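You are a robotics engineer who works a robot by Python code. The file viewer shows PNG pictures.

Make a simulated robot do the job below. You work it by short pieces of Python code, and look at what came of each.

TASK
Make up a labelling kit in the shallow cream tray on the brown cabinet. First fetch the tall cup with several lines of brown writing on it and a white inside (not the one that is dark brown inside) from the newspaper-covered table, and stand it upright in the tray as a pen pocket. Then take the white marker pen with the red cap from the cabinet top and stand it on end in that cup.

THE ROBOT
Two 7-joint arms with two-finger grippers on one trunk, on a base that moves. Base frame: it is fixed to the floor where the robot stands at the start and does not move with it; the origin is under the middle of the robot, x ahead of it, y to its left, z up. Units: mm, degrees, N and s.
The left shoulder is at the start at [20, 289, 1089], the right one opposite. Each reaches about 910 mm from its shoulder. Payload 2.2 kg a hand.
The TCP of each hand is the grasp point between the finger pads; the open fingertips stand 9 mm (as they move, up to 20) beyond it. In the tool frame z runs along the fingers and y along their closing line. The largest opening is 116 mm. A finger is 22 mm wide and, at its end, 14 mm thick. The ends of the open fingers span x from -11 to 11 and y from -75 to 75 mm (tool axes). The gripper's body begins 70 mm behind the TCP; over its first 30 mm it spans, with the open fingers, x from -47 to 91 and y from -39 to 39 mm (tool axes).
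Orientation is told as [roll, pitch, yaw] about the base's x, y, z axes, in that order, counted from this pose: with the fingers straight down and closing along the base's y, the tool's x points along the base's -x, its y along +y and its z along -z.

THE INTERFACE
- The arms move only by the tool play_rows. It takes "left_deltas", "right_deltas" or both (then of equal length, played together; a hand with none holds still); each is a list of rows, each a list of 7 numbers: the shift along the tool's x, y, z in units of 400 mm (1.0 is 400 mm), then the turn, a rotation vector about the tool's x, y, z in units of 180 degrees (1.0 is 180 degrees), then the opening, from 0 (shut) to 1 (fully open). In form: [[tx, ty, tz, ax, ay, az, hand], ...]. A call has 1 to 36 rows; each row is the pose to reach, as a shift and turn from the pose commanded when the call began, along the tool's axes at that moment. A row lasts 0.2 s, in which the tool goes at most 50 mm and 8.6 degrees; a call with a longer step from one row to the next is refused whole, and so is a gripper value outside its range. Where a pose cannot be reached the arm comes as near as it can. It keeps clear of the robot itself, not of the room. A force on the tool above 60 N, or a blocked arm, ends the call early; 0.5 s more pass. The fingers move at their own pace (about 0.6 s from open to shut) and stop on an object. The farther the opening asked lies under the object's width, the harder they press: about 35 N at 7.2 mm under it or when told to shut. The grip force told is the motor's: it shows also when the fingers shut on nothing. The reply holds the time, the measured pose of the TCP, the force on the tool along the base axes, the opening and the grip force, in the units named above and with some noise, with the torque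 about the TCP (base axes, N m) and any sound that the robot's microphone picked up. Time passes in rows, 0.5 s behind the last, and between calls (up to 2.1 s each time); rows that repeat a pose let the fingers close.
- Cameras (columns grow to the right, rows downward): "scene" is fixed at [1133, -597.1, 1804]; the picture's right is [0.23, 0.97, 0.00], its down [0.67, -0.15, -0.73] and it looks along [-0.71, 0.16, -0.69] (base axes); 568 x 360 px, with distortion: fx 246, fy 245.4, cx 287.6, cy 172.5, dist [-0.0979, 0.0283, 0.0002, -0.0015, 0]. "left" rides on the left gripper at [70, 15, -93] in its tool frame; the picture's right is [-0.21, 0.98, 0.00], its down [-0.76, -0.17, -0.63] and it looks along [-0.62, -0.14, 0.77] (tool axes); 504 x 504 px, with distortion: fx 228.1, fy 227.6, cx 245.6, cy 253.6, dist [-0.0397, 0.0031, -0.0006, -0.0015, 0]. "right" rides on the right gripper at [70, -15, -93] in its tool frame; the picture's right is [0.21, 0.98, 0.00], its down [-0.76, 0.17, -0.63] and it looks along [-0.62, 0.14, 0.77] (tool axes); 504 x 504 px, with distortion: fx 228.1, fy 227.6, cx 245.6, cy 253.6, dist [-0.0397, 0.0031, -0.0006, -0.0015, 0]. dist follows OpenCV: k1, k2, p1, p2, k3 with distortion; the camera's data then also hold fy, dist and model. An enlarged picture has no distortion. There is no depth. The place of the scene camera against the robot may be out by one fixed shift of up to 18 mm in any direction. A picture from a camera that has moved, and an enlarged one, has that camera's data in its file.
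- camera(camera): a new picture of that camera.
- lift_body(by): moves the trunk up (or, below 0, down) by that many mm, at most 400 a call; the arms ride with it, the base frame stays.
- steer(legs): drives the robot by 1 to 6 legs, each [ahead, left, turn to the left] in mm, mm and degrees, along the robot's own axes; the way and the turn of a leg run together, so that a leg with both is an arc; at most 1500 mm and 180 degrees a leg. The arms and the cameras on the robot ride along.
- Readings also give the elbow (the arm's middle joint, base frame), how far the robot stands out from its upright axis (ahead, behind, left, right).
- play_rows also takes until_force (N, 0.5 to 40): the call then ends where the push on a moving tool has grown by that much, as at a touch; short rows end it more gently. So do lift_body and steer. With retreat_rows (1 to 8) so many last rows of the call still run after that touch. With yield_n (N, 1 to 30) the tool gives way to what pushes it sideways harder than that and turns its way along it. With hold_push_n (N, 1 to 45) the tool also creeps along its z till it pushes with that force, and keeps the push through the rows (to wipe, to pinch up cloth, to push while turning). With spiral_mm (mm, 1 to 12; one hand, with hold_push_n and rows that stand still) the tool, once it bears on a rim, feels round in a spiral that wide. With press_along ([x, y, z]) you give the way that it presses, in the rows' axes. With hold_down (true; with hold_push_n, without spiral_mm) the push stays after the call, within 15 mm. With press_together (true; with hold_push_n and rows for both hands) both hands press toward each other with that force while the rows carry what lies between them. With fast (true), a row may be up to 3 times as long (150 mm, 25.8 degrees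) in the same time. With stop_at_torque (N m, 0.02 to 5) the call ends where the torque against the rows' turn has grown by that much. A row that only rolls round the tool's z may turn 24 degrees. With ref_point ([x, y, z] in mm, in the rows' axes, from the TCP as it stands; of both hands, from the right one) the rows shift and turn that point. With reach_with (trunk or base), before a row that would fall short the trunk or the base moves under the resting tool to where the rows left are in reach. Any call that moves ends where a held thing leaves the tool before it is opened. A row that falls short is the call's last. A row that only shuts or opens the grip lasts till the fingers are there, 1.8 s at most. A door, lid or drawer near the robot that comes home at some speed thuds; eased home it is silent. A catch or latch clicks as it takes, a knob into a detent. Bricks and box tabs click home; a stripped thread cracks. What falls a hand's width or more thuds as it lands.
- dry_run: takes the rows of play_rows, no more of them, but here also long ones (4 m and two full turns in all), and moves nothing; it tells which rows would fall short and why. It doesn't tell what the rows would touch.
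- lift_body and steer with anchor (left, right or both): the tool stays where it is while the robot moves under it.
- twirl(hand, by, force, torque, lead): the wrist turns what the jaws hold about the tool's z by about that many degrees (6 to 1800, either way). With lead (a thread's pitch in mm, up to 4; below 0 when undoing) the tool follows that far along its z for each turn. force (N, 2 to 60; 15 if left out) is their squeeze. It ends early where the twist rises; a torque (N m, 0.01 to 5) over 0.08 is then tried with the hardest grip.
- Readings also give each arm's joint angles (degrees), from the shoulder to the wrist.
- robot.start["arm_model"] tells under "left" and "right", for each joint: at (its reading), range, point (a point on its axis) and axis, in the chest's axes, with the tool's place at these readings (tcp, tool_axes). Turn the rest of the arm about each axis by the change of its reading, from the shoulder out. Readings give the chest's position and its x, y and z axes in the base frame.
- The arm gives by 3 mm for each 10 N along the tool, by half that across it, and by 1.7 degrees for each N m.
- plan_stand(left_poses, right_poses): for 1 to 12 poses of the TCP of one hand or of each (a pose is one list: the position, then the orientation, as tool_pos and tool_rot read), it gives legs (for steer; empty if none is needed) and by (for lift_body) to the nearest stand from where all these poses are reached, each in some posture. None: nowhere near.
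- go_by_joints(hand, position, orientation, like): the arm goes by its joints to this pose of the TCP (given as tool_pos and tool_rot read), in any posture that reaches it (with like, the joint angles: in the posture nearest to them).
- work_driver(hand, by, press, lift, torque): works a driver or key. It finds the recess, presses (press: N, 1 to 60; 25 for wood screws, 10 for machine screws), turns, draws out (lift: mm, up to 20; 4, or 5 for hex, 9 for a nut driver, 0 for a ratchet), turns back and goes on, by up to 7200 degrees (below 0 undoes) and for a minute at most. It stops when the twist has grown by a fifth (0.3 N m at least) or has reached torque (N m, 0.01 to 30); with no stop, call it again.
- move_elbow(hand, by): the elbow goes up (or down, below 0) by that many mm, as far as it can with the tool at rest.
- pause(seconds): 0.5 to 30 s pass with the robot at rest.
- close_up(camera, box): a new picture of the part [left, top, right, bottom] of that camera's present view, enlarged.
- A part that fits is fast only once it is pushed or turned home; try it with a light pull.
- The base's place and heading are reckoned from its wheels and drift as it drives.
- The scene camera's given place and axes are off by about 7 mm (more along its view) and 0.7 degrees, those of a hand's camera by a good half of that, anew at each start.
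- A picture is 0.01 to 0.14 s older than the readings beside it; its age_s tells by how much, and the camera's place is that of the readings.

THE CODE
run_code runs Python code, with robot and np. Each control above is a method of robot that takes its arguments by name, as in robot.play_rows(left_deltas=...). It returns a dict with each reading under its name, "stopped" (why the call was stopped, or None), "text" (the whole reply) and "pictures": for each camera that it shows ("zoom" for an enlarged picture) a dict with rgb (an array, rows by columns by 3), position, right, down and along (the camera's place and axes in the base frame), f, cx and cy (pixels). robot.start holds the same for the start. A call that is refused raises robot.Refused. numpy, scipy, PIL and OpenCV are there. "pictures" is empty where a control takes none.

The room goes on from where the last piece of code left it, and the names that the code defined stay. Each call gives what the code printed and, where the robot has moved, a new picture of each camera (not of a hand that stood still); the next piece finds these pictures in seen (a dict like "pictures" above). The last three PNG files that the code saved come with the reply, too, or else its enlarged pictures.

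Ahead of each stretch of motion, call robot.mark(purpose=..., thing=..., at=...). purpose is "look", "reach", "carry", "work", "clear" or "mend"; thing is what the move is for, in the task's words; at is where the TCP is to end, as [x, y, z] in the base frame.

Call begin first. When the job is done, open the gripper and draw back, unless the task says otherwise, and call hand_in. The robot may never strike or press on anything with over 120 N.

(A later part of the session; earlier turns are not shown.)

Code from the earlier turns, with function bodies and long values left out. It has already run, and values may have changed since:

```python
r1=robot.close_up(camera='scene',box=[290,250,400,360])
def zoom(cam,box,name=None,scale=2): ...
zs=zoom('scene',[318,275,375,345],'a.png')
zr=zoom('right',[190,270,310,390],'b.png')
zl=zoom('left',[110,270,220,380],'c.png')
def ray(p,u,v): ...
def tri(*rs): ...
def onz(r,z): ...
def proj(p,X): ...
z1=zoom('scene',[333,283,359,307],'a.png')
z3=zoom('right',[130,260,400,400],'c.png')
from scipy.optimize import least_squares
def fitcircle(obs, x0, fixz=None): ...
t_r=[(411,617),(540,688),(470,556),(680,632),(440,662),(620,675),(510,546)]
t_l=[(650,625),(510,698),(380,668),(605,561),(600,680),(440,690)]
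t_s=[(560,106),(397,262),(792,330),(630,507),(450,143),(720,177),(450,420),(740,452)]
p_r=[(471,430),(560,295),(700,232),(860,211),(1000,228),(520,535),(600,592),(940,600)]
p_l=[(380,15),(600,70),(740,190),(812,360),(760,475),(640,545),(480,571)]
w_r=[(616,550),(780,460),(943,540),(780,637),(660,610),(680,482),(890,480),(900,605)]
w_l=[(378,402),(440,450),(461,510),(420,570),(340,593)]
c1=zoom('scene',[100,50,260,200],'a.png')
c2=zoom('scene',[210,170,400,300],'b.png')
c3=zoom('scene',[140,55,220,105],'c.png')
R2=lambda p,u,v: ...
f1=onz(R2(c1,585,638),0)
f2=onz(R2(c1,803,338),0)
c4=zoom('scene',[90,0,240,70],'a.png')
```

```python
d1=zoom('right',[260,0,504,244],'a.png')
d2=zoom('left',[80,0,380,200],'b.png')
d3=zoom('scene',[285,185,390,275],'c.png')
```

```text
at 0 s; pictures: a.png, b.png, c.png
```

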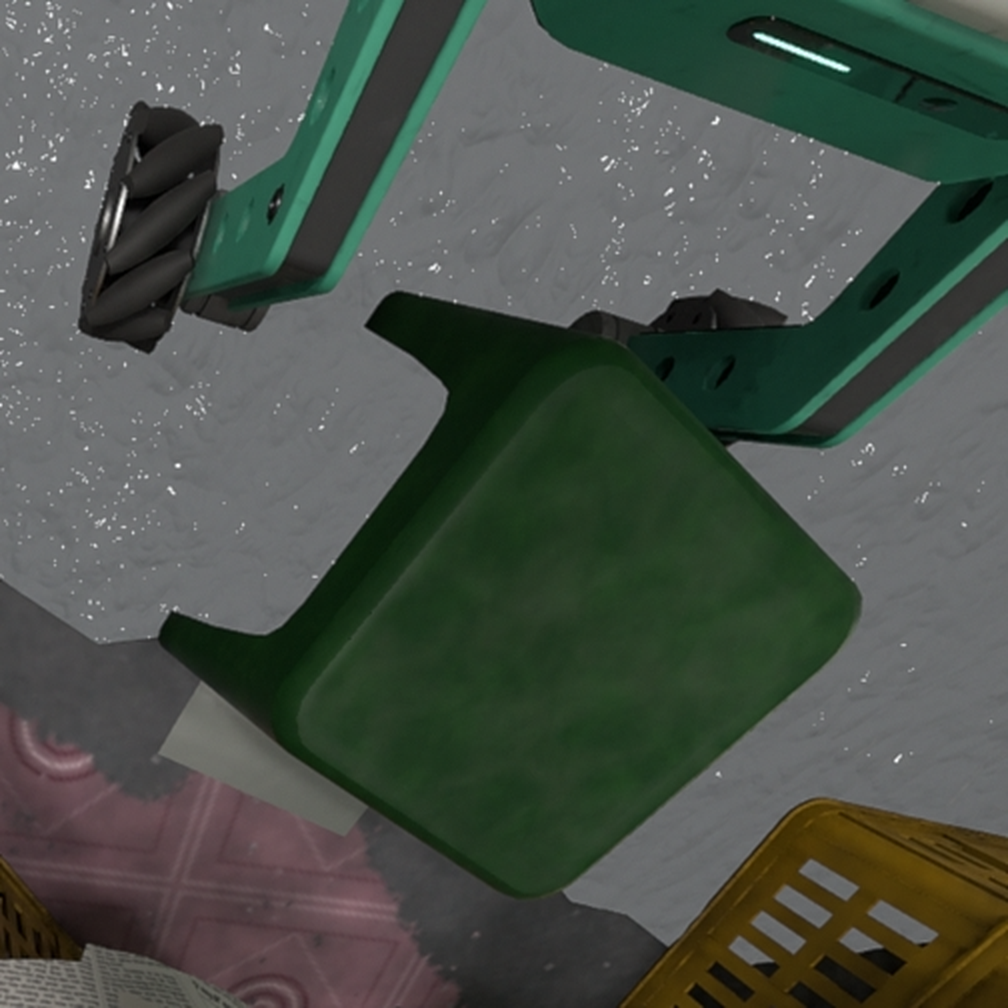

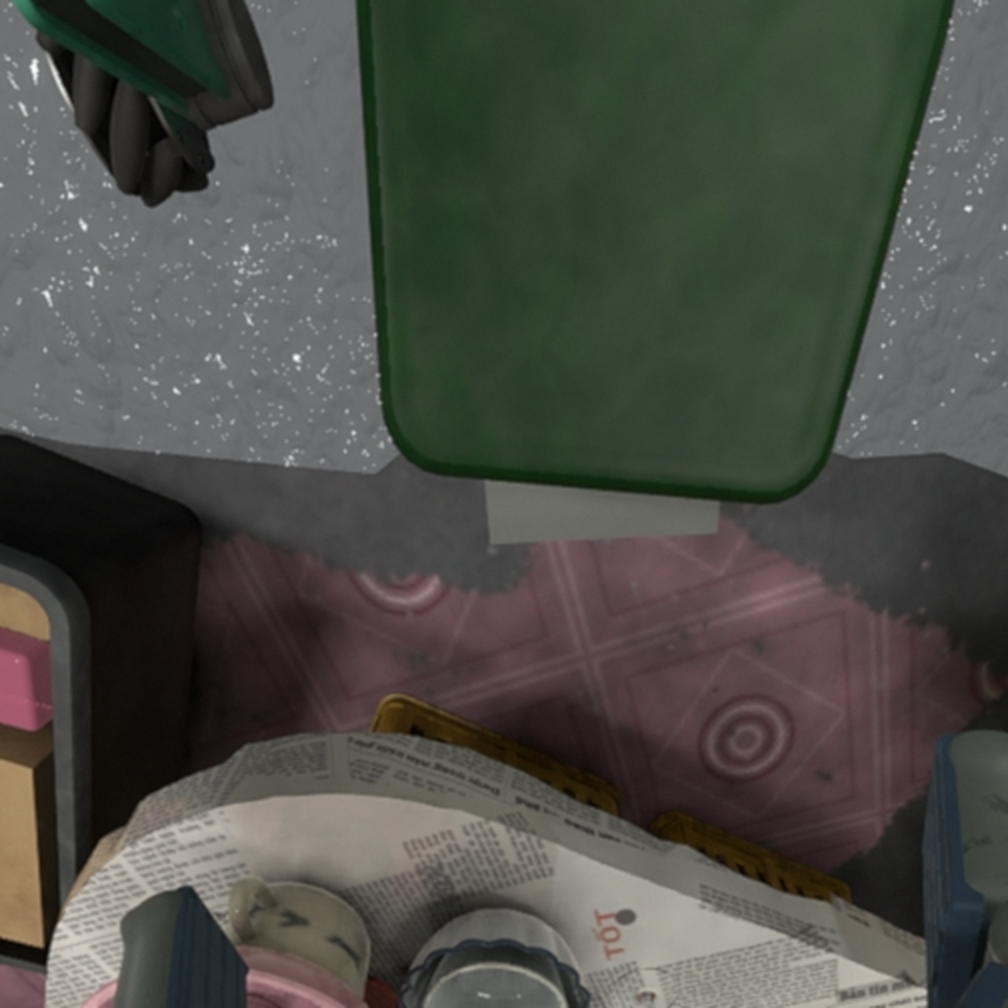

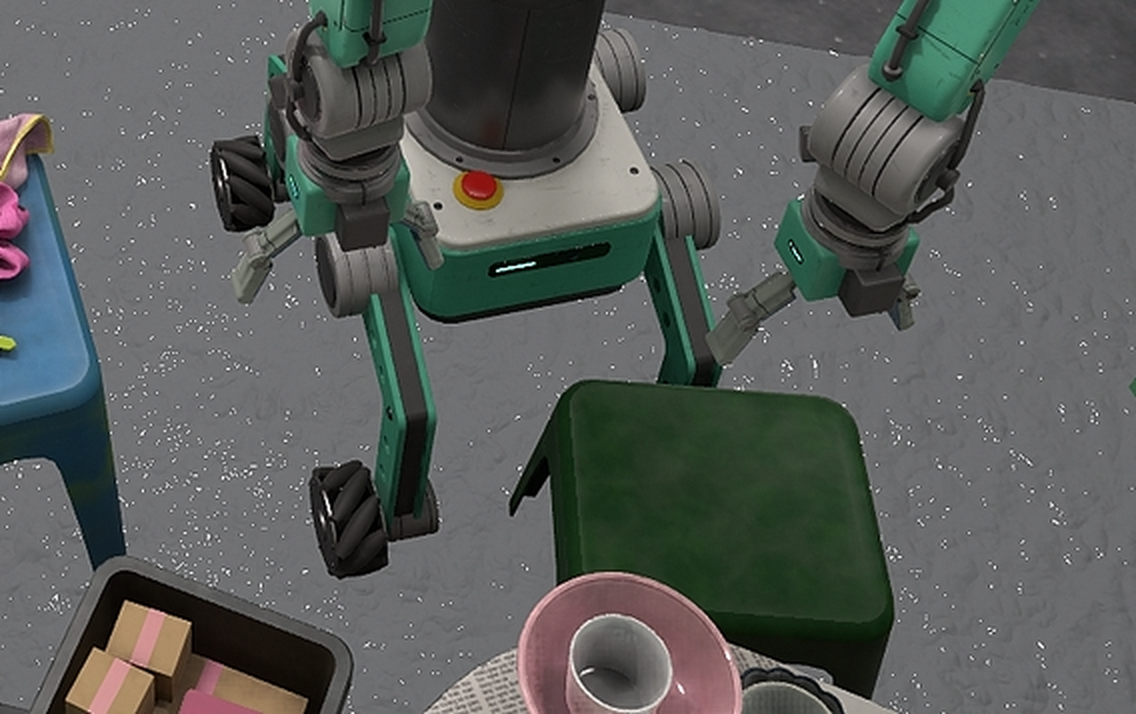

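```python
print('stool foot near-right',onz(R2(d1,366,325),0),onz(R2(d1,392,293),0),onz(R2(d3,513,515),0))
print('stool foot far-right',onz(R2(d1,160,635),0))
print('stool top near-right',tri(R2(d1,608,350),R2(d3,572,388)))
print('stool top near-left',tri(R2(d1,860,600),R2(d3,845,405)))
print('stool top far-left',tri(R2(d1,530,895),R2(d3,885,620),R2(d2,810,485)))
print('stool top far-right',tri(R2(d1,290,735),R2(d2,405,455)))
print('right wheel',tri(R2(d1,150,230),R2(d3,348,520)), 'front',onz(R2(d1,120,342),55),'back',onz(R2(d1,175,110),55))
print('right hub',tri(R2(d1,255,320),R2(d3,437,515)))
print('right knee',tri(R2(d1,305,280),R2(d3,418,425)))
print('left knee',tri(R2(d1,810,435),R2(d3,705,370)))
print('chassis bottom',tri(R2(d1,545,35),R2(d3,440,320)), tri(R2(d1,755,37),R2(d3,497,271)))
print('bin corner',tri(R2(d2,75,585),R2(d3,345,645)), onz(R2(d2,200,520),0))
print('bin corner 2',onz(R2(d3,110,560),300))
print('crate',onz(R2(d2,390,697),0),tri(R2(d2,390,697),R2(z3,450,20)))
print('table edge',[onz(R2(z3,*q),437) for q in [(530,195),(400,205),(250,270),(690,235)]])
from scipy.spatial.transform import Rotation as Rot, Slerp
R0=np.diag([-1.,1,-1])
def Rm(rpy): return Rot.from_euler('xyz',rpy,degrees=True).as_matrix()@R0
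def rpy(R): return Rot.from_matrix(R@R0).as_euler('xyz',degrees=True)
def row(p0,Ra,p,R,g):
    return list(Ra.T@(np.array(p)-p0)/400)+list(Rot.from_matrix(Ra.T@R).as_rotvec()/np.pi)+[g]
S=robot.start
p0=np.array(S['right_tool_pos']);Ra=Rm(S['right_tool_rot'])
print(robot.dry_run(right_deltas=[row(p0,Ra,[748,-186,750],Rm([0,-10,10]),1)])['text'])
print(robot.dry_run(right_deltas=[row(p0,Ra,[748,-186,750],Rm([0,-15,10]),1)])['text'])
for x in (640,660,680,700): print(x,robot.dry_run(right_deltas=[row(p0,Ra,[x,-186,730],Rm([0,0,10]),1)])['text'])
```

```text
stool foot near-right [222.6 -10.3   0. ] [202.8  -1.2   0. ] [250.3 -28.1   0. ]
stool foot far-right [451.4 -79.    0. ]
stool top near-right (array([234.5,  21.2, 221.9]), [17.1, 17.1])
stool top near-left (array([305.7, 271. , 212. ]), [14.2, 14.2])
stool top far-left (array([521.4, 193. , 226. ]), [9.9, 11.1, 5.3])
stool top far-right (array([440.5, -51.7, 265.8]), [0.1, 0.1])
right wheel (array([ 205.4, -185.1,  -23.8]), [7.1, 7.1]) front [ 272.5 -190.1   55. ] back [ 163.2 -194.6   55. ]
right hub (array([ 238.7, -101.8,   14.5]), [7.3, 7.3])
right knee (array([ 233.7, -134.7,  195.2]), [10.6, 10.6])
left knee (array([245.8, 150.7, 229.4]), [17.6, 17.6])
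chassis bottom (array([147.1, -86.2, 238.9]), [13.4, 13.4]) (array([159.1, -45.5, 327.4]), [12.6, 12.6])
bin corner (array([ 461.2, -290.8,  263.4]), [1.9, 1.9]) [ 468.2 -312.5    0. ]
bin corner 2 [ 358.6 -472.6  300. ]
crate [ 672.2 -198.     0. ] (array([ 673.1, -197.8,    2.6]), [1.8, 1.8])
table edge [array([ 567.6, -188.2,  437. ]), array([ 590.2, -258.1,  437. ]), array([ 658.6, -336.9,  437. ]), array([575.9, -88.3, 437. ])]
right hand would fall short: row 1 (row 1: the arm is stretched; short by 11.0 mm and 0.0 degrees; the last pose is in reach with the trunk moved by -50.0 mm; with reach_with the robot looks for a place from which the rows are in reach)
every row is in reach
640 every row is in reach
660 every row is in reach
680 every row is in reach
700 right hand would fall short: row 1 (row 1: the arm is stretched; short by 3.0 mm and 0.0 degrees; another posture of the arm reaches the last pose; with reach_with the robot looks for a place from which the rows are in reach)
at 0 s; pictures: scene
```

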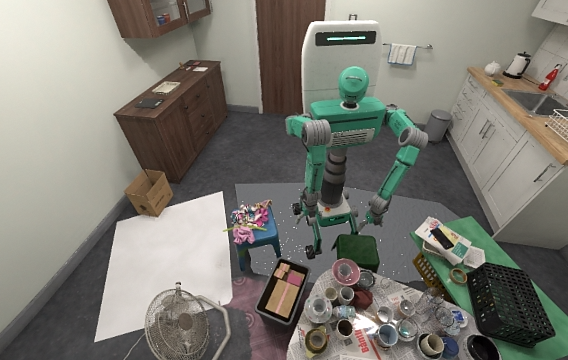

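```python
last=dict(robot.start)
def upd(r,show=True):
    global last
    last.update({k:v for k,v in r.items() if k!='pictures'})
    if show: print(r['text'])
    return r
def pose(h): return np.array(last[h+'_tool_pos'],float),Rm(last[h+'_tool_rot'])
from scipy.interpolate import PchipInterpolator
def mkrows(h,wps,g0,g1=None,step=38,astep=7,nmin=3,hold=0,start=None):
    p0,Ra=pose(h) if start is None else start
    P=np.array([p0]+[np.array(w[0],float) for w in wps]); Rs=Rot.from_matrix([Ra]+[w[1] for w in wps])
    seg=[max(np.linalg.norm(P[i+1]-P[i])/step,np.degrees((Rs[i].inv()*Rs[i+1]).magnitude())/astep,1e-3) for i in range(len(wps))]
    s=np.r_[0,np.cumsum(seg)]; n=max(nmin,int(np.ceil(s[-1]))+2)
    w=np.ones(n); w[0]=w[-1]=.35
    if n>4: w[1]=w[-2]=.75
    t=np.clip(np.cumsum(w)/w.sum()*s[-1],0,s[-1])
    f=PchipInterpolator(s,P); sl=Slerp(s,Rs)
    g1=g0 if g1 is None else g1
    rows=[row(p0,Ra,f(x),sl(x).as_matrix(),g1) for x in t]
    rows+= [list(rows[-1])]*hold
    return [[float(v) for v in r] for r in rows]
def go(h,wps,g,dry=False,kw={},**k):
    rows=mkrows(h,wps,g,**k)
    d=robot.dry_run(**{h+'_deltas':rows})['text']
    if dry or 'every row' not in d:
        print(len(rows),d); return None
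    return upd(robot.play_rows(**{h+'_deltas':rows},**kw))
robot.mark(purpose='reach',thing='tall cup with brown writing and a white inside',at=[748,-186,525])
r=upd(robot.steer(legs=[[33,-60,14]]))
if r['stopped'] is None:
    go('right',[([748,-186,790],Rm([0,0,12]))],0.78)
```

```text
clock: 1.8
left_tool_pos: [489.5, 92.2, 674.8]
left_tool_rot: [0.1, 0.1, 14.2]
left_ft_force: [0.2, -0.1, -0.3]
left_ft_torque: [-0.01, 0.02, -0.04]
left_grip_width: 114.4
left_grip_force: 0.1
left_joint angles: [107.4, -15.0, 24.9, 85.7, -43.2, -29.0, 61.1]
left_elbow: [344.9, 208.5, 1164.6]
right_tool_pos: [472.2, -246.2, 709.3]
right_tool_rot: [0.1, 0.1, 14.2]
right_ft_force: [0.5, -0.3, -0.5]
right_ft_torque: [0.0, 0.03, -0.03]
right_grip_width: 114.5
right_grip_force: 0.0
right_joint angles: [121.9, 0.2, -0.3, 123.1, -9.3, 1.4, 9.0]
right_elbow: [446.2, -251.8, 1254.7]
trunk travel left (down, up): [-232.0, 258.0]
robot x, y, heading: [36.0, -51.1, 14.1]
stands out: [528.0, 306.0, 357.0, 367.0]
chest position: [43.9, -53.8, 1089.2]
chest axes: [[0.9696, 0.2446, -0.0044], [-0.2446, 0.9696, 0.0016], [0.0046, -0.0005, 1.0]]
clock: 4.3
left_tool_pos: [489.4, 92.6, 674.7]
left_tool_rot: [0.1, 0.1, 14.2]
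left_ft_force: [-0.2, -0.2, -0.7]
left_ft_torque: [-0.05, 0.0, 0.0]
left_grip_width: 114.4
left_grip_force: 0.0
left_joint angles: [107.6, -15.0, 24.8, 85.9, -43.3, -28.8, 61.2]
left_elbow: [345.6, 210.0, 1165.9]
right_tool_pos: [747.4, -183.4, 788.9]
right_tool_rot: [0.0, 0.2, 12.0]
right_ft_force: [-0.2, 0.3, 0.1]
right_ft_torque: [-0.01, 0.0, 0.02]
right_grip_width: 88.5
right_grip_force: 0.0
right_joint angles: [110.7, 3.4, 4.5, 60.1, -7.1, -50.7, 4.9]
right_elbow: [475.0, -260.0, 1186.4]
right joints allow a turn about the tool's z of: [190.0, -200.0]
trunk travel left (down, up): [-232.0, 258.0]
robot x, y, heading: [36.0, -50.9, 14.1]
stands out: [703.0, 306.0, 357.0, 363.0]
chest position: [45.9, -54.7, 1089.6]
chest axes: [[0.9696, 0.2445, -0.0051], [-0.2445, 0.9696, 0.0016], [0.0054, -0.0003, 1.0]]
at 4 s; pictures: scene, right, left
```

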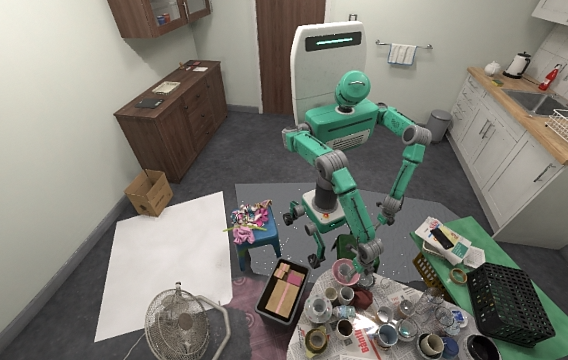

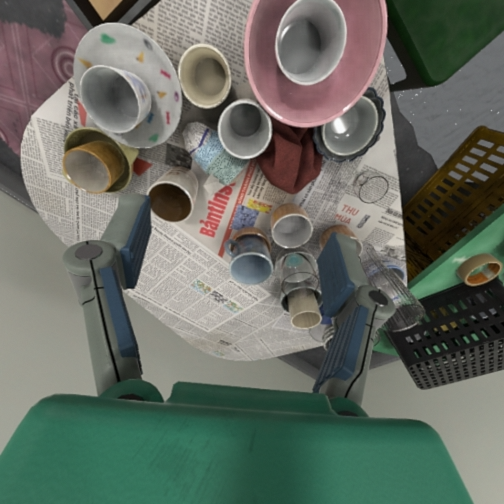

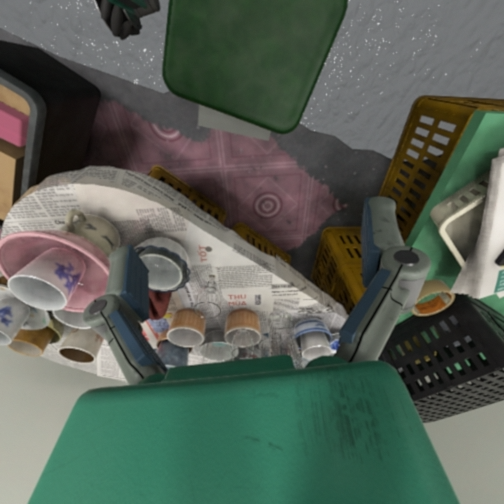

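```python
e1=zoom('right',[170,20,330,180],'a.png')
e2=zoom('right',[230,0,400,140],'b.png')
```

```text
at 4 s; pictures: a.png, b.png
```

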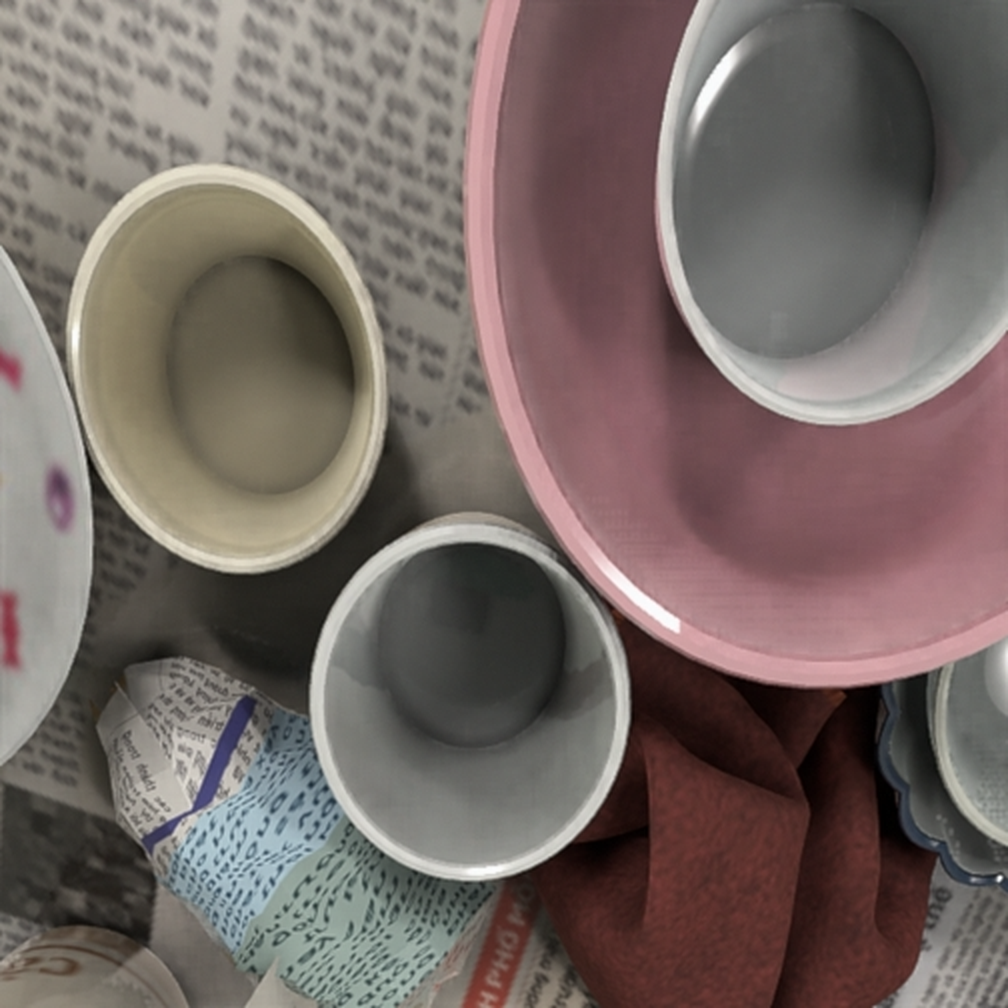

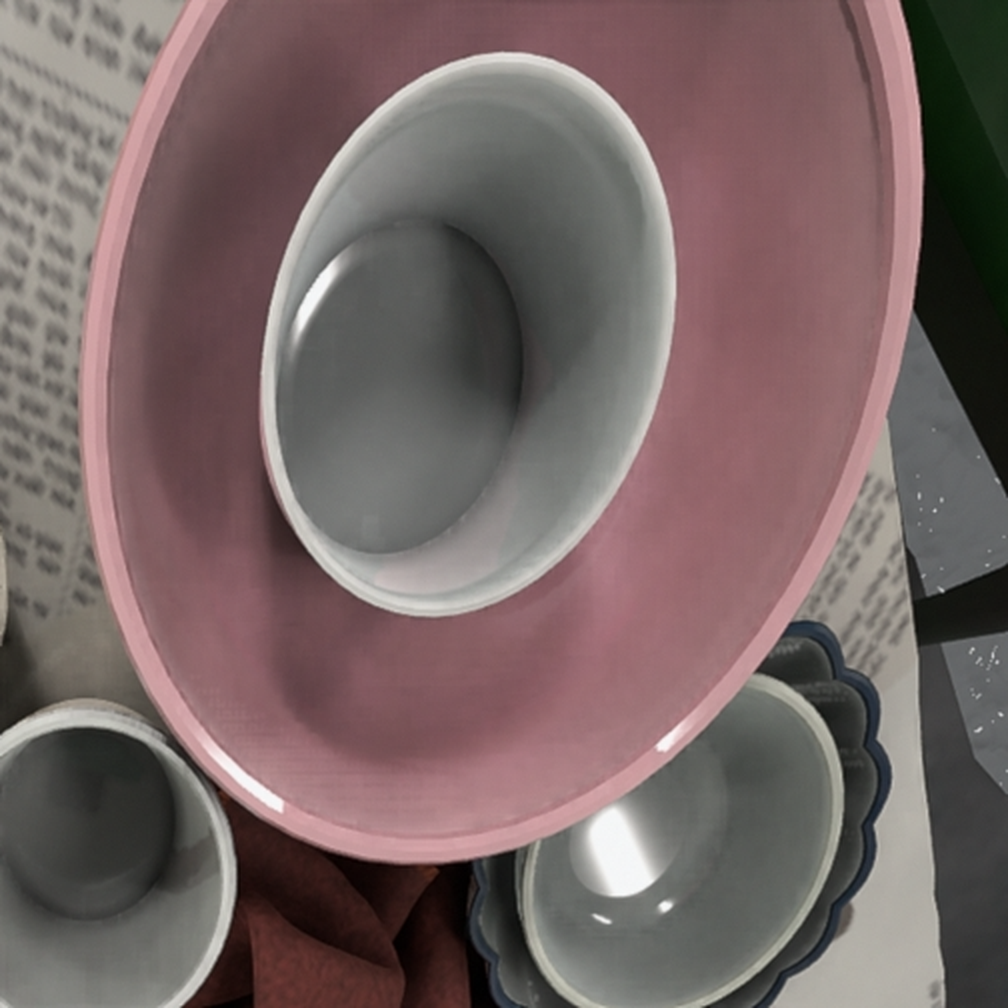

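```python
t_e=[(310,705),(470,524),(631,700),(472,882),(355,577),(588,580),(355,825),(588,826)]
print('target',fitcircle([(zr,t_r),(e1,t_e)],[750,-188,543,37]))
c_e=[(67,340),(212,164),(387,395),(247,574),(110,210),(340,238),(115,508),(343,522)]
c_r=[(169,390),(300,310),(437,390),(305,472),(200,338),(405,340),(205,445),(400,447)]
print('cream',fitcircle([(zr,c_r),(e1,c_e)],[725,-260,505,30]))
p_e=[(80,400),(187,0),(120,635),(420,864),(750,680),(887,420),(924,140),(240,808)]
print('pink',fitcircle([(zr,p_r),(e2,p_e)],[650,-188,560,75]))
w_e=[(260,385),(505,52),(676,280),(432,617),(330,165),(610,510),(300,545),(635,120)]
print('white in pink',fitcircle([(zr,w_r),(e2,w_e)],[650,-188,600,30]))
print(e1['position'])
e3=zoom('right',[50,170,400,420],'a.png')
print(e3)
```

```text
target (array([ 740.6, -187.6,  553.7,   35. ]), array([ 0.1,  0.4,  0.3, -0.2,  0.3,  0. ,  0.2, -0.1, -0.3,  0. , -0.1,
       -0. ,  0. , -0.4,  0.2]))
cream (array([ 710.9, -258.3,  517.3,   34.2]), array([-0. ,  0.2,  0.1,  0.3, -0.3,  0.4,  0.5, -0.4, -0.7, -0.1, -0.1,
       -0.1, -0.1,  0.4,  0.8, -0.6]))
pink (array([ 635.3, -154.5,  565. ,   75.1]), array([ 0. ,  0.5,  0.3,  0.2,  0.4, -0.7,  1.1,  1.1, -0.4, -0.4, -0.2,
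       -0.5, -0.2, -0.2, -0.3,  0.5]))
white in pink (array([ 636.9, -165.7,  592.9,   33.7]), array([ 0.3, -0. , -0.3,  0.1, -0.9,  0.4, -0.7,  0.5,  0.1, -0. , -0.1,
       -0.3, -0.2,  0.5,  0.3,  0.4]))
[ 684.7 -212.5  881.7]
{'position': array([ 684.7, -212.5,  881.7]), 'right': array([-0.4158,  0.9095,  0.    ]), 'down': array([0.7065, 0.323 , 0.6298]), 'along': array([ 0.5727,  0.2619, -0.7768]), 'f': 313.6, 'cx': 281.6, 'cy': 190.7, 'age_s': 0.043, 'rgb': array([[[174, 170, 163],
        [181, 178, 171],
        [184, 181, 175],
        ...,
        [ 56,  55,  56],
        [ 58,  57,  57],
        [ 59,  60,  59]],

       [[161, 156, 149],
        [148, 144, 138],
        [153, 150, 144],
        ...,
        [ 56,  56,  56],
        [ 58,  59,  58],
        [ 61,  62,  61]],

       [[173, 168, 160],
        [148, 144, 137],
        [132, 128, 123],
        ...,
        [ 58,  57,  57],
        [ 60,  59,  59],
        [ 59,  59,  58]],

       ...,

       [[ 48, 103,  82],
        [ 49, 103,  82],
        [ 49, 103,  82],
        ...,
        [ 51, 100,  81],
        [ 51, 100,  81],
        [ 50,  98,  79]],

       [[ 48, 101,  81],
        [ 47, 101,  80],
        [ 48, 102,  82],
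        ...,
        [ 51, 100,  80],
        [ 50,  98,  79],
        [ 50,  98,  78]],

       [[ 50, 101,  82],
        [ 48, 101,  81],
        [ 48, 101,  81],
        ...,
        [ 50,  98,  78],
        [ 51,  99,  79],
        [ 50,  98,  78]]], shape=(504, 504, 3), dtype=uint8)}
at 4 s; pictures: a.png
```

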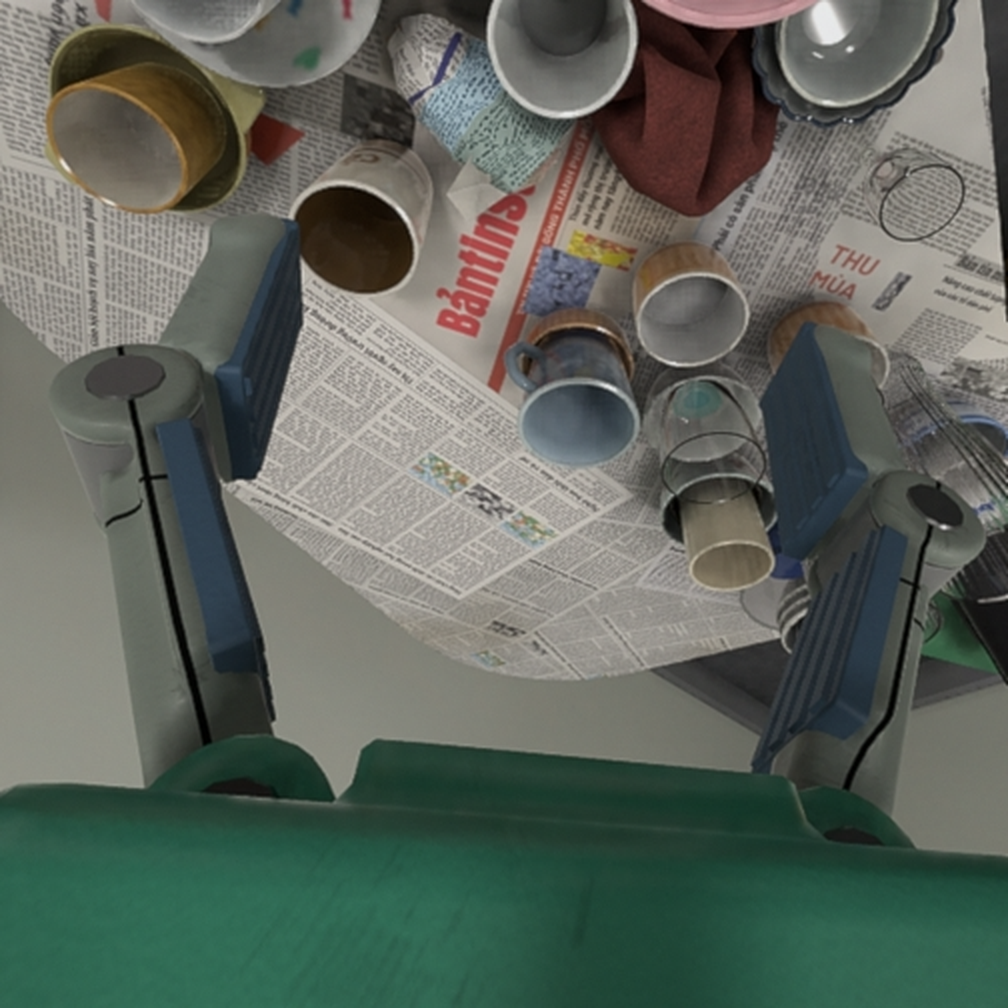

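```python
p,R=pose('right')
for sy in(-1,1):
    for sx in (1,-1):
        print(sx,sy,[(2*proj(e3,p+R@np.array([sx*10,sy*44.2,z]))[0]).round() for z in (9,14,18)])
r=upd(robot.lift_body(by=-160))
g1=zoom('right',[110,20,400,310],'a.png')
```

```text
1 -1 [array([333., 237.]), array([340., 224.]), array([346., 215.])]
-1 -1 [array([334., 328.]), array([341., 314.]), array([346., 304.])]
1 1 [array([797., 327.]), array([790., 313.]), array([785., 303.])]
-1 1 [array([756., 403.]), array([750., 388.]), array([746., 377.])]
clock: 6.7
left_tool_pos: [489.7, 92.1, 515.4]
left_tool_rot: [0.1, 0.1, 14.2]
left_ft_force: [0.2, -0.5, -0.5]
left_ft_torque: [0.03, 0.02, 0.02]
left_grip_width: 114.4
left_grip_force: 0.0
left_joint angles: [107.6, -14.8, 25.1, 85.9, -43.5, -29.1, 61.3]
left_elbow: [344.6, 211.4, 1006.0]
right_tool_pos: [747.7, -182.9, 629.6]
right_tool_rot: [0.0, 0.1, 12.0]
right_ft_force: [-0.8, 0.5, 0.3]
right_ft_torque: [0.02, 0.03, 0.01]
right_grip_width: 88.5
right_grip_force: 0.1
right_joint angles: [110.7, 3.6, 4.8, 60.0, -7.5, -50.8, 5.1]
right_elbow: [474.6, -261.0, 1026.6]
trunk travel left (down, up): [-72.0, 418.0]
robot x, y, heading: [36.0, -50.9, 14.1]
stands out: [703.0, 306.0, 357.0, 364.0]
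chest position: [44.0, -54.6, 929.3]
chest axes: [[0.9696, 0.2446, -0.0053], [-0.2445, 0.9696, 0.0016], [0.0056, -0.0002, 1.0]]
at 7 s; pictures: scene, right, left, a.png
```

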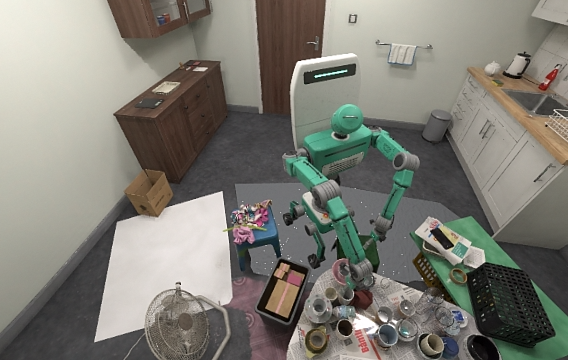

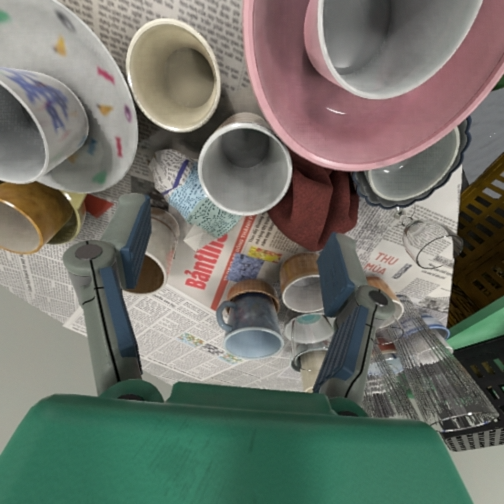

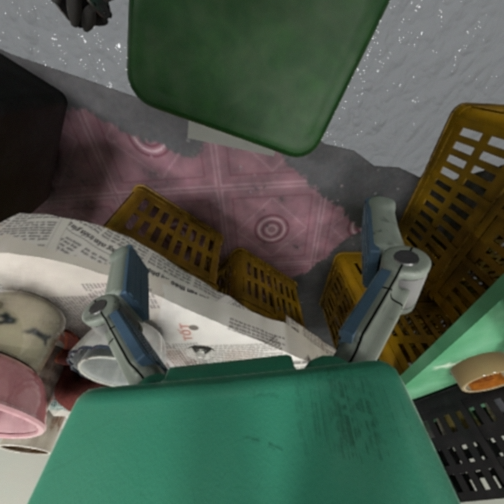

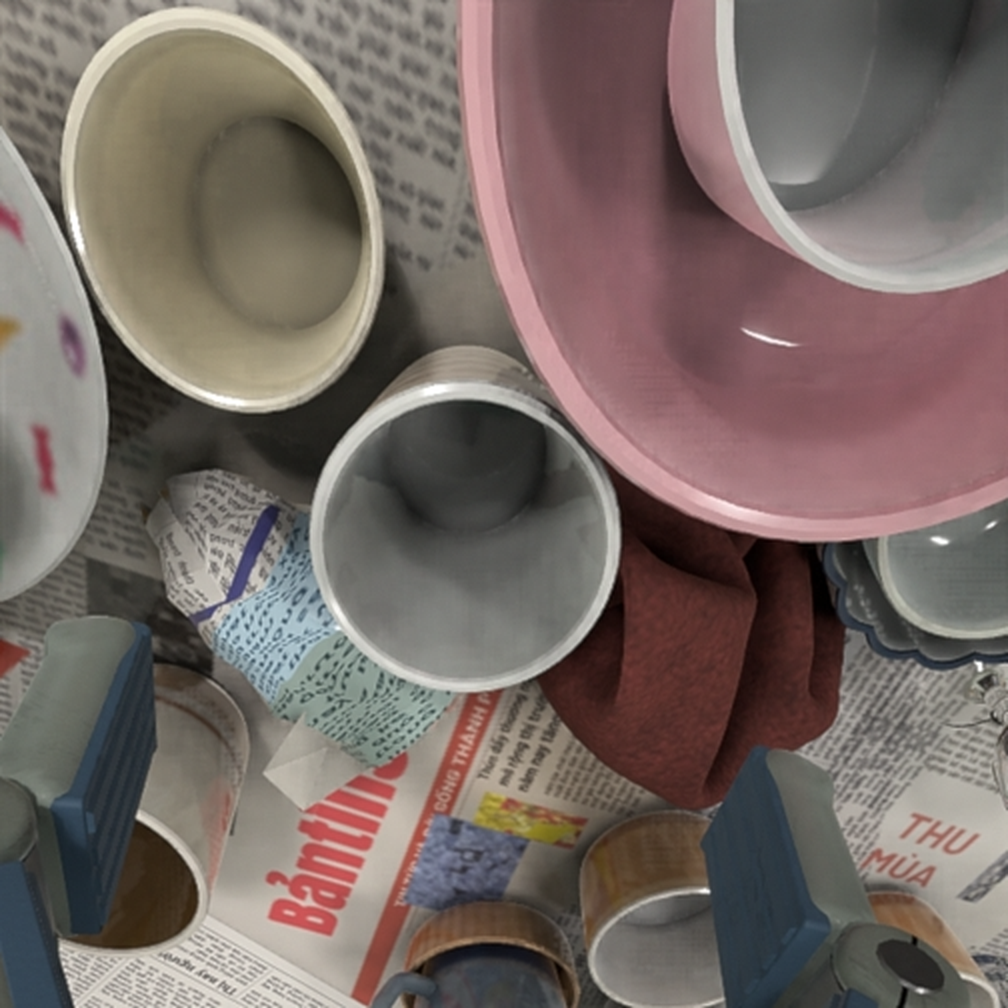

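```python
t_g=[(310,535),(465,382),(621,537),(470,693),(355,425),(577,428),(355,645),(577,648)]
print('target',fitcircle([(g1,t_g),(e1,t_e)],[750,-188,543,37]))
print('target3',fitcircle([(g1,t_g),(e1,t_e),(zr,t_r)],[750,-188,543,37]))
c_g=[(60,170),(190,6),(384,245),(255,413),(95,50),(320,80),(120,335),(350,362)]
print('cream',fitcircle([(g1,c_g),(e1,c_e)],[725,-260,505,30]))
p_g=[(457,20),(475,200),(550,390),(700,515),(840,542),(1000,503)]
print('pink',fitcircle([(g1,p_g),(e2,p_e)],[650,-188,560,75]))
w_g=[(715,20),(735,155),(800,255),(915,293),(1000,275)]
print('white',fitcircle([(g1,w_g),(e2,w_e)],[650,-188,590,35]))
print('table',tri(R2(g1,333,935),R2(e3,476,338)),tri(R2(g1,487,793),R2(e3,577,229)))
# finger tips in tool frame
p,R=pose('right')
for u,v,sy in [(150,630,-1),(156,748,-1),(755,748,1),(702,843,1)]:
    o,d=R2(g1,u,v); o=R.T@(o-p); d=R.T@d
    print([(o+d*(z-o[2])/d[2]).round(1) for z in (5,10,15)])
```

```text
target (array([ 740.2, -187.3,  554.3,   34.9]), array([-0.2, -0. ,  0.3, -0. ,  0.2,  0.3, -0.5,  0.5,  0.4, -0.4, -0.4,
       -0. ,  0.2, -0.3, -0. , -0.1]))
target3 (array([ 740.4, -187.3,  553.7,   35.1]), array([-0.3, -0.1,  0.4,  0.1,  0.1,  0.3, -0.5,  0.7,  0.1, -0.4, -0.3,
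       -0.1,  0.1, -0.3, -0.2, -0.1,  0.3,  0.4,  0.4, -0.4,  0.4, -0. ,
        0.2]))
cream (array([ 710.7, -258.6,  514.7,   34.5]), array([-0. ,  0.5,  0.4,  0.1,  0.6,  0. , -0.6, -0. , -0.7, -0.4, -0.2,
        0.2, -0.3,  0. ,  1. , -0.5]))
pink (array([ 635.4, -154.6,  566.6,   74.3]), array([-0.2, -0.4, -0.6, -1.1, -0. ,  0.4,  0.3,  0.2,  0.5,  0. ,  0. ,
       -0.1, -0.1,  1.1]))
white (array([ 637.2, -166.4,  597. ,   33.1]), array([-0.1, -0.2, -0.4, -0.5, -0.3,  0.4, -0.2, -0.2,  0.1, -0.2,  0.7,
        0.7,  0.1]))
table (array([ 989.8, -152.6,  451.2]), [0.6, 0.6]) (array([ 862.6, -120.6,  460. ]), [0.4, 0.4])
[array([ 13.7, -49.3,   5. ]), array([ 10.9, -51. ,  10. ]), array([  8.1, -52.7,  15. ])]
[array([ -6.8, -49.2,   5. ]), array([-10.6, -50.9,  10. ]), array([-14.5, -52.6,  15. ])]
[array([13.7, 43.2,  5. ]), array([10.9, 46.2, 10. ]), array([ 8.1, 49.2, 15. ])]
[array([-6.8, 43.2,  5. ]), array([-10.6,  46.2,  10. ]), array([-14.4,  49.2,  15. ])]
at 7 s; pictures: none, as the robot has not moved
```

```python
robot.mark(purpose='reach',thing='tall cup with brown writing and a white inside',at=[741,-185,539])
r=go('right',[([741.5,-185,590],Rm([0,0,8])),([741,-185,539],Rm([0,0,8]))],0.78,step=20)
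print(r['right_ft_force'])
g2=zoom('right',[60,80,440,460],'a.png')
```

```text
clock: 9.0
left_tool_pos: [489.7, 92.1, 515.0]
left_tool_rot: [0.1, 0.1, 14.2]
left_ft_force: [-0.7, -0.3, -1.7]
left_ft_torque: [0.05, 0.03, 0.0]
left_grip_width: 114.4
left_grip_force: 0.0
left_joint angles: [107.6, -14.8, 25.0, 85.8, -43.5, -29.1, 61.3]
left_elbow: [345.4, 213.0, 1006.6]
right_tool_pos: [741.4, -184.9, 539.2]
right_tool_rot: [0.1, -0.1, 8.0]
right_ft_force: [-0.7, -1.1, 1.5]
right_ft_torque: [-0.03, 0.06, -0.01]
right_grip_width: 88.5
right_grip_force: 0.0
right_joint angles: [100.5, 2.9, 3.9, 55.3, -6.3, -45.0, 8.4]
right_elbow: [487.4, -254.5, 964.9]
right joints allow a turn about the tool's z of: [190.0, -200.0]
trunk travel left (down, up): [-72.0, 418.0]
robot x, y, heading: [36.0, -50.9, 14.1]
stands out: [697.0, 306.0, 357.0, 361.0]
chest position: [43.9, -54.6, 929.2]
chest axes: [[0.9696, 0.2446, -0.0052], [-0.2446, 0.9696, 0.0015], [0.0054, -0.0002, 1.0]]
[-0.7, -1.1, 1.5]
at 9 s; pictures: scene, right, a.png
```

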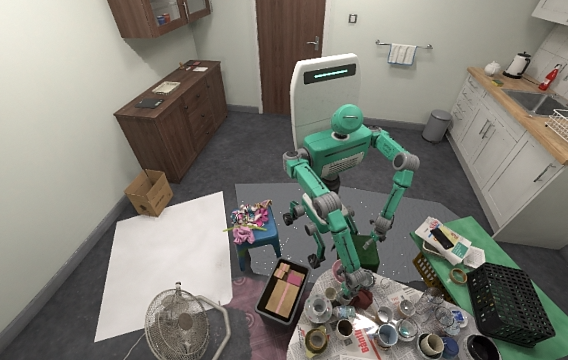

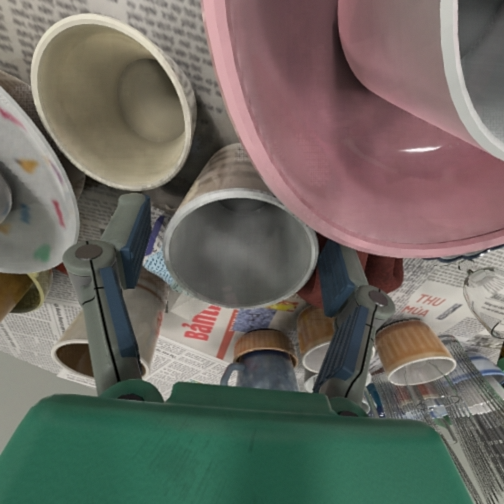

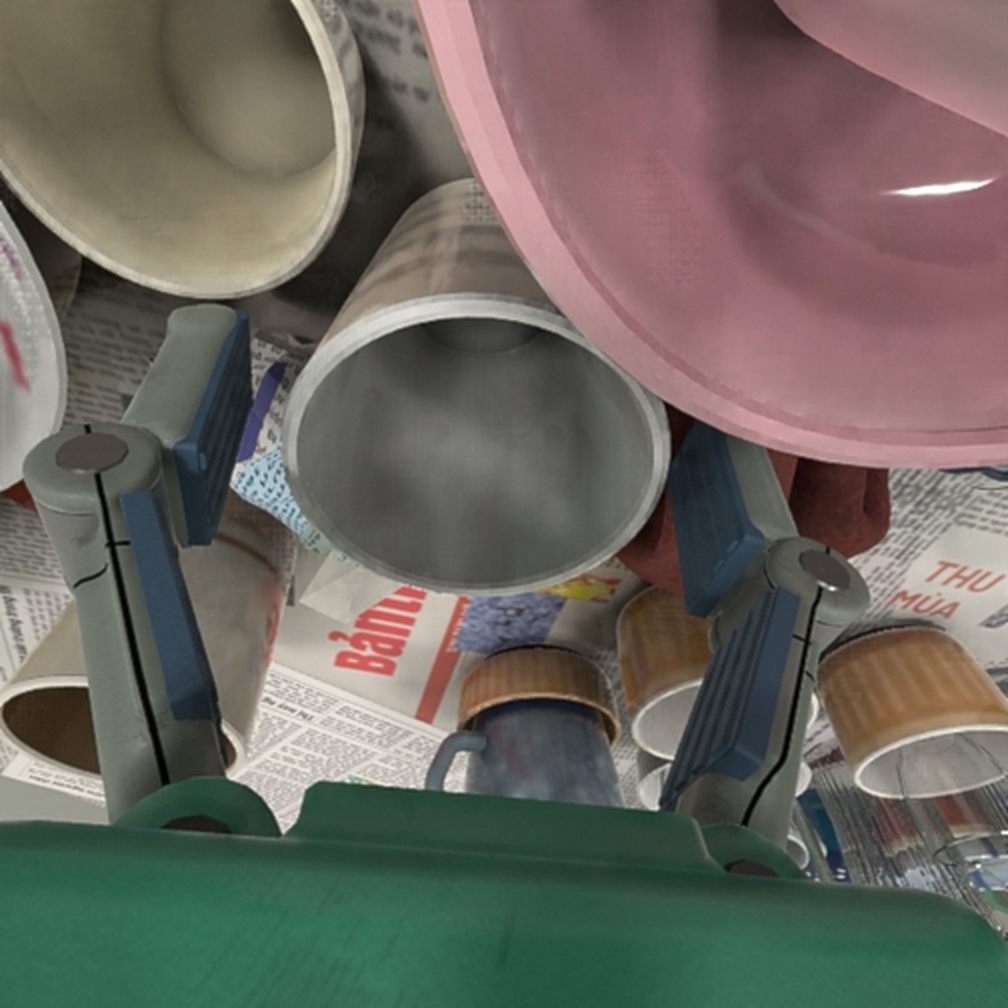

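```python
t_h=[(284,440),(470,294),(670,445),(485,595),(335,335),(590,325+8),(345,550),(620,548)]
print(fitcircle([(g2,t_h)],[740,-187,553,35],fixz=554))
print(fitcircle([(g2,t_h),(g1,t_g)],[740,-187,553,35]))
p,R=pose('right')
for u,v in [(205,450),(210,543),(738,535),(690,616)]:
    o,d=R2(g2,u,v); o=R.T@(o-p); d=R.T@d
    print([(o+d*(z-o[2])/d[2]).round(1) for z in (-15,-20,-25)])
```

```text
(array([ 740.5, -186.6,  553. ,   34.9]), array([-0.3,  0.3,  0.1,  0.3,  0.7, -0.9, -0.5,  0.3]))
(array([ 740. , -186.9,  554.6,   34.8]), array([-0.6,  0.1,  0.1,  0.2,  0.4, -1. , -0.7,  0.3,  0.3,  0. , -0.1,
        0. ,  0.6,  0.1, -0.1,  0.3]))
[array([ -3. , -49.8, -15. ]), array([  1.6, -47.6, -20. ]), array([  6.1, -45.3, -25. ])]
[array([-28.2, -51.1, -15. ]), array([-22. , -48.8, -20. ]), array([-15.8, -46.4, -25. ])]
[array([ -2.7,  53.1, -15. ]), array([  1.8,  48.8, -20. ]), array([  6.4,  44.6, -25. ])]
[array([-30.1,  55.5, -15. ]), array([-23.8,  51. , -20. ]), array([-17.6,  46.6, -25. ])]
at 9 s; pictures: none, as the robot has not moved
```

```python
G=0.53
r=upd(robot.play_rows(right_deltas=[[0,0,0,0,0,0,G]]),False)
print(r['right_grip_width'],r['right_grip_force'],r['right_ft_force'],r['right_tool_pos'],r['stopped'])
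if 64<r['right_grip_width']<74 and r['right_grip_force']>12:
    robot.mark(purpose='carry',thing='tall cup with brown writing and a white inside',at=[756,-189,620])
    Rg=Rm([0,0,8])
    r=go('right',[([747,-186.5,544],Rg),([754,-188.5,562],Rg),([756,-189,620],Rg)],G,step=14)
    g3=zoom('scene',[315,255,385,330],'a.png')
```

```text
66.6 31.1 [0.4, 0.1, 0.5] [741.7, -185.1, 538.8] None
clock: 12.8
left_tool_pos: [489.3, 92.7, 514.4]
left_tool_rot: [0.1, 0.1, 14.2]
left_ft_force: [0.1, -0.6, -0.3]
left_ft_torque: [-0.01, -0.06, 0.0]
left_grip_width: 114.4
left_grip_force: 0.0
left_joint angles: [107.6, -14.8, 25.0, 85.9, -43.5, -29.0, 61.3]
left_elbow: [345.4, 213.0, 1006.6]
right_tool_pos: [755.4, -187.1, 620.3]
right_tool_rot: [0.0, -0.2, 7.9]
right_ft_force: [-0.3, -0.1, -2.3]
right_ft_torque: [-0.01, 0.02, 0.04]
right_grip_width: 66.6
right_grip_force: 30.8
right_joint angles: [108.8, 3.5, 3.7, 57.5, -6.1, -50.9, 7.9]
right_elbow: [476.7, -261.9, 1015.7]
right joints allow a turn about the tool's z of: [190.0, -200.0]
trunk travel left (down, up): [-72.0, 418.0]
robot x, y, heading: [35.9, -50.9, 14.1]
stands out: [710.0, 306.0, 357.0, 363.0]
chest position: [44.1, -54.6, 929.2]
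chest axes: [[0.9696, 0.2445, -0.0055], [-0.2445, 0.9696, 0.0017], [0.0057, -0.0003, 1.0]]
at 13 s; pictures: scene, right, a.png
```

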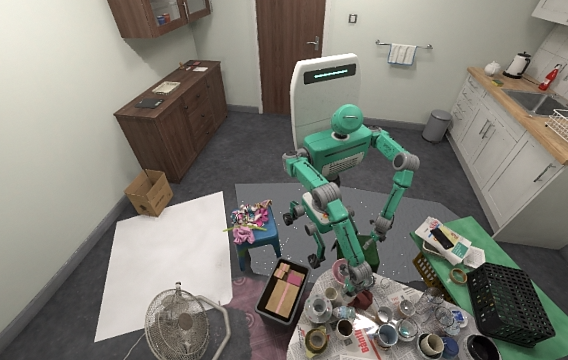

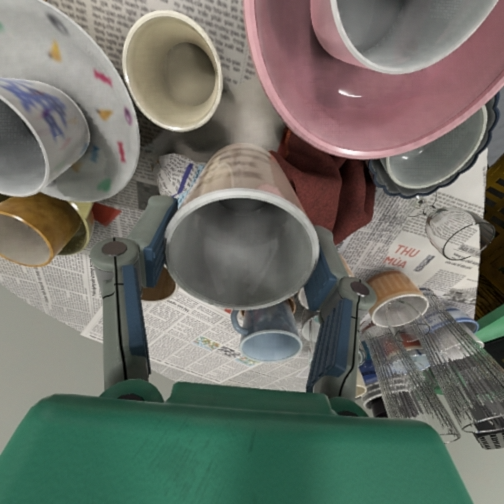

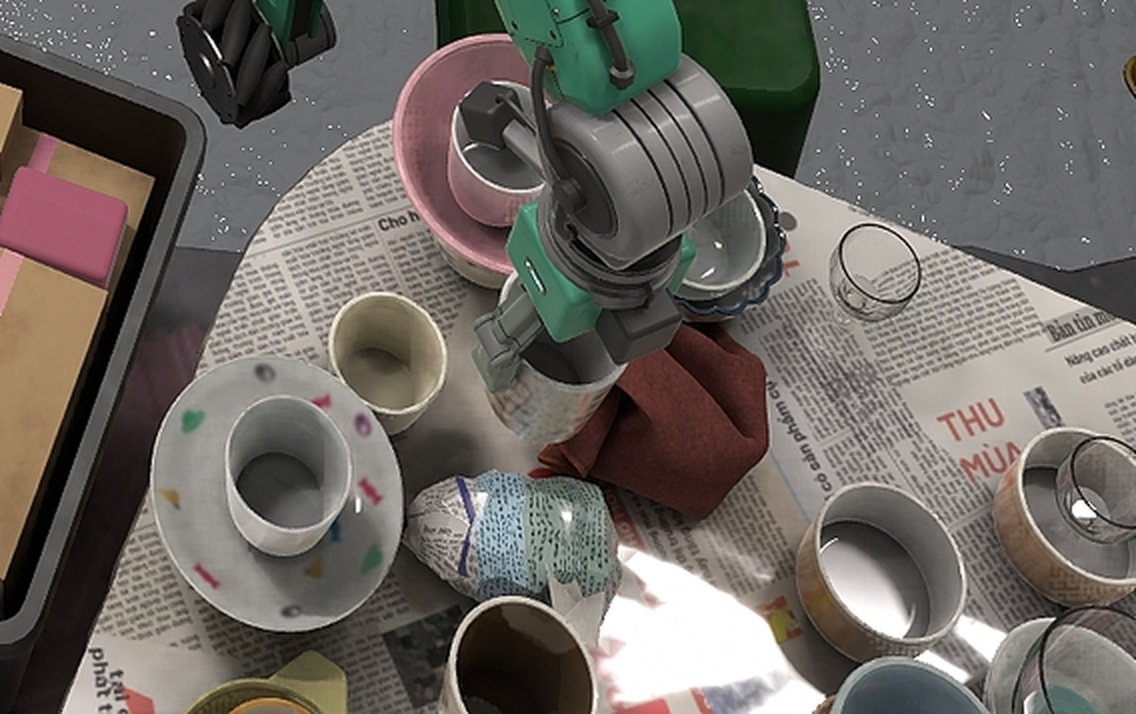

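```python
robot.mark(purpose='carry',thing='tall cup with brown writing and a white inside',at=[756,-188,1010])
r=upd(robot.lift_body(by=390))
h1=zoom('scene',[200,70,440,240],'a.png')
h2=zoom('scene',[350,235,410,295],'b.png')
ZC=790
cor=[onz(R2(c1,*q),ZC) for q in [(468,333),(770,75),(627,65),(261,311)]];print(cor)
u=(cor[0]-cor[1])[:2];u/=np.linalg.norm(u);n=np.array([-u[1],u[0]]);print(u,n,np.degrees(np.arctan2(-n[1],-n[0])))
def cab(P): return np.array([(P[:2]-cor[0][:2])@-n,(P[:2]-cor[0][:2])@u,P[2]]).round()
tr=[onz(R2(c3,*q),ZC+40) for q in [(190,508),(378,380),(592,402),(425,535)]]
print('tray',np.mean(tr,0),[cab(t) for t in tr])
mk=[onz(R2(c3,*q),ZC+9) for q in [(655,234),(750,183)]];print('marker',mk,[cab(t) for t in mk])
print('stamp',cab(onz(R2(c3,602,208),ZC)),'pad',cab(onz(R2(c3,740,175),ZC)),cab(onz(R2(c3,820,180),ZC)),'note',cab(onz(R2(c3,745,245),ZC)),cab(onz(R2(c3,800,200),ZC)))
o,d=R2(c4,260,376);t=((cor[3][:2]-o[:2])@n)/(d[:2]@n);W=o+t*d;print('wall cab',cab(W),cab(onz(R2(c4,510,386),W[2])),cab(onz(R2(c4,918,215),W[2])))
```

```text
clock: 18.3
left_tool_pos: [489.2, 92.4, 904.0]
left_tool_rot: [0.1, 0.1, 14.2]
left_ft_force: [0.5, -0.4, -0.3]
left_ft_torque: [0.01, 0.0, 0.0]
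left_grip_width: 114.4
left_grip_force: 0.1
left_joint angles: [107.7, -15.1, 24.7, 86.1, -43.1, -28.7, 61.2]
left_elbow: [344.5, 210.7, 1396.6]
right_tool_pos: [756.5, -188.4, 1008.6]
right_tool_rot: [0.0, -0.2, 7.9]
right_ft_force: [-0.2, -0.3, -2.1]
right_ft_torque: [0.0, 0.01, 0.0]
right_grip_width: 66.6
right_grip_force: 30.6
right_joint angles: [109.1, 3.7, 4.0, 58.2, -6.6, -50.5, 8.1]
right_elbow: [476.9, -262.3, 1406.2]
trunk travel left (down, up): [-462.0, 28.0]
robot x, y, heading: [35.9, -50.9, 14.1]
stands out: [710.0, 306.0, 357.0, 365.0]
chest position: [47.2, -53.3, 1318.8]
chest axes: [[0.9696, 0.2446, -0.0055], [-0.2446, 0.9696, 0.0018], [0.0058, -0.0004, 1.0]]
[array([ -805.8, -1262.6,   790. ]), array([-2045.3,  -698.5,   790. ]), array([-2214.1, -1076.3,   790. ]), array([ -975.4, -1646.9,   790. ])]
[ 0.91017526 -0.41422337] [0.41422337 0.91017526] -114.47041773352113
tray [-1326.675 -1229.075   830.   ] [array([ 279., -377.,  830.]), array([ 275., -605.,  830.]), array([  95., -600.,  830.]), array([  92., -370.,  830.])]
marker [array([-1825.2, -1095.9,   799. ]), array([-1932.5, -1023.8,   799. ])] [array([ 271., -997.,  799.]), array([  249., -1124.,   799.])]
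stamp [  362. -1066.   790.] pad [  282. -1164.   790.] [  207. -1167.   790.] note [  198. -1011.   790.] [  201. -1118.   790.]
wall cab [ 420. -420. 1289.] [ 106. -438. 1289.] [   90. -1495.  1289.]
at 18 s; pictures: scene, right, left, a.png, b.png
```

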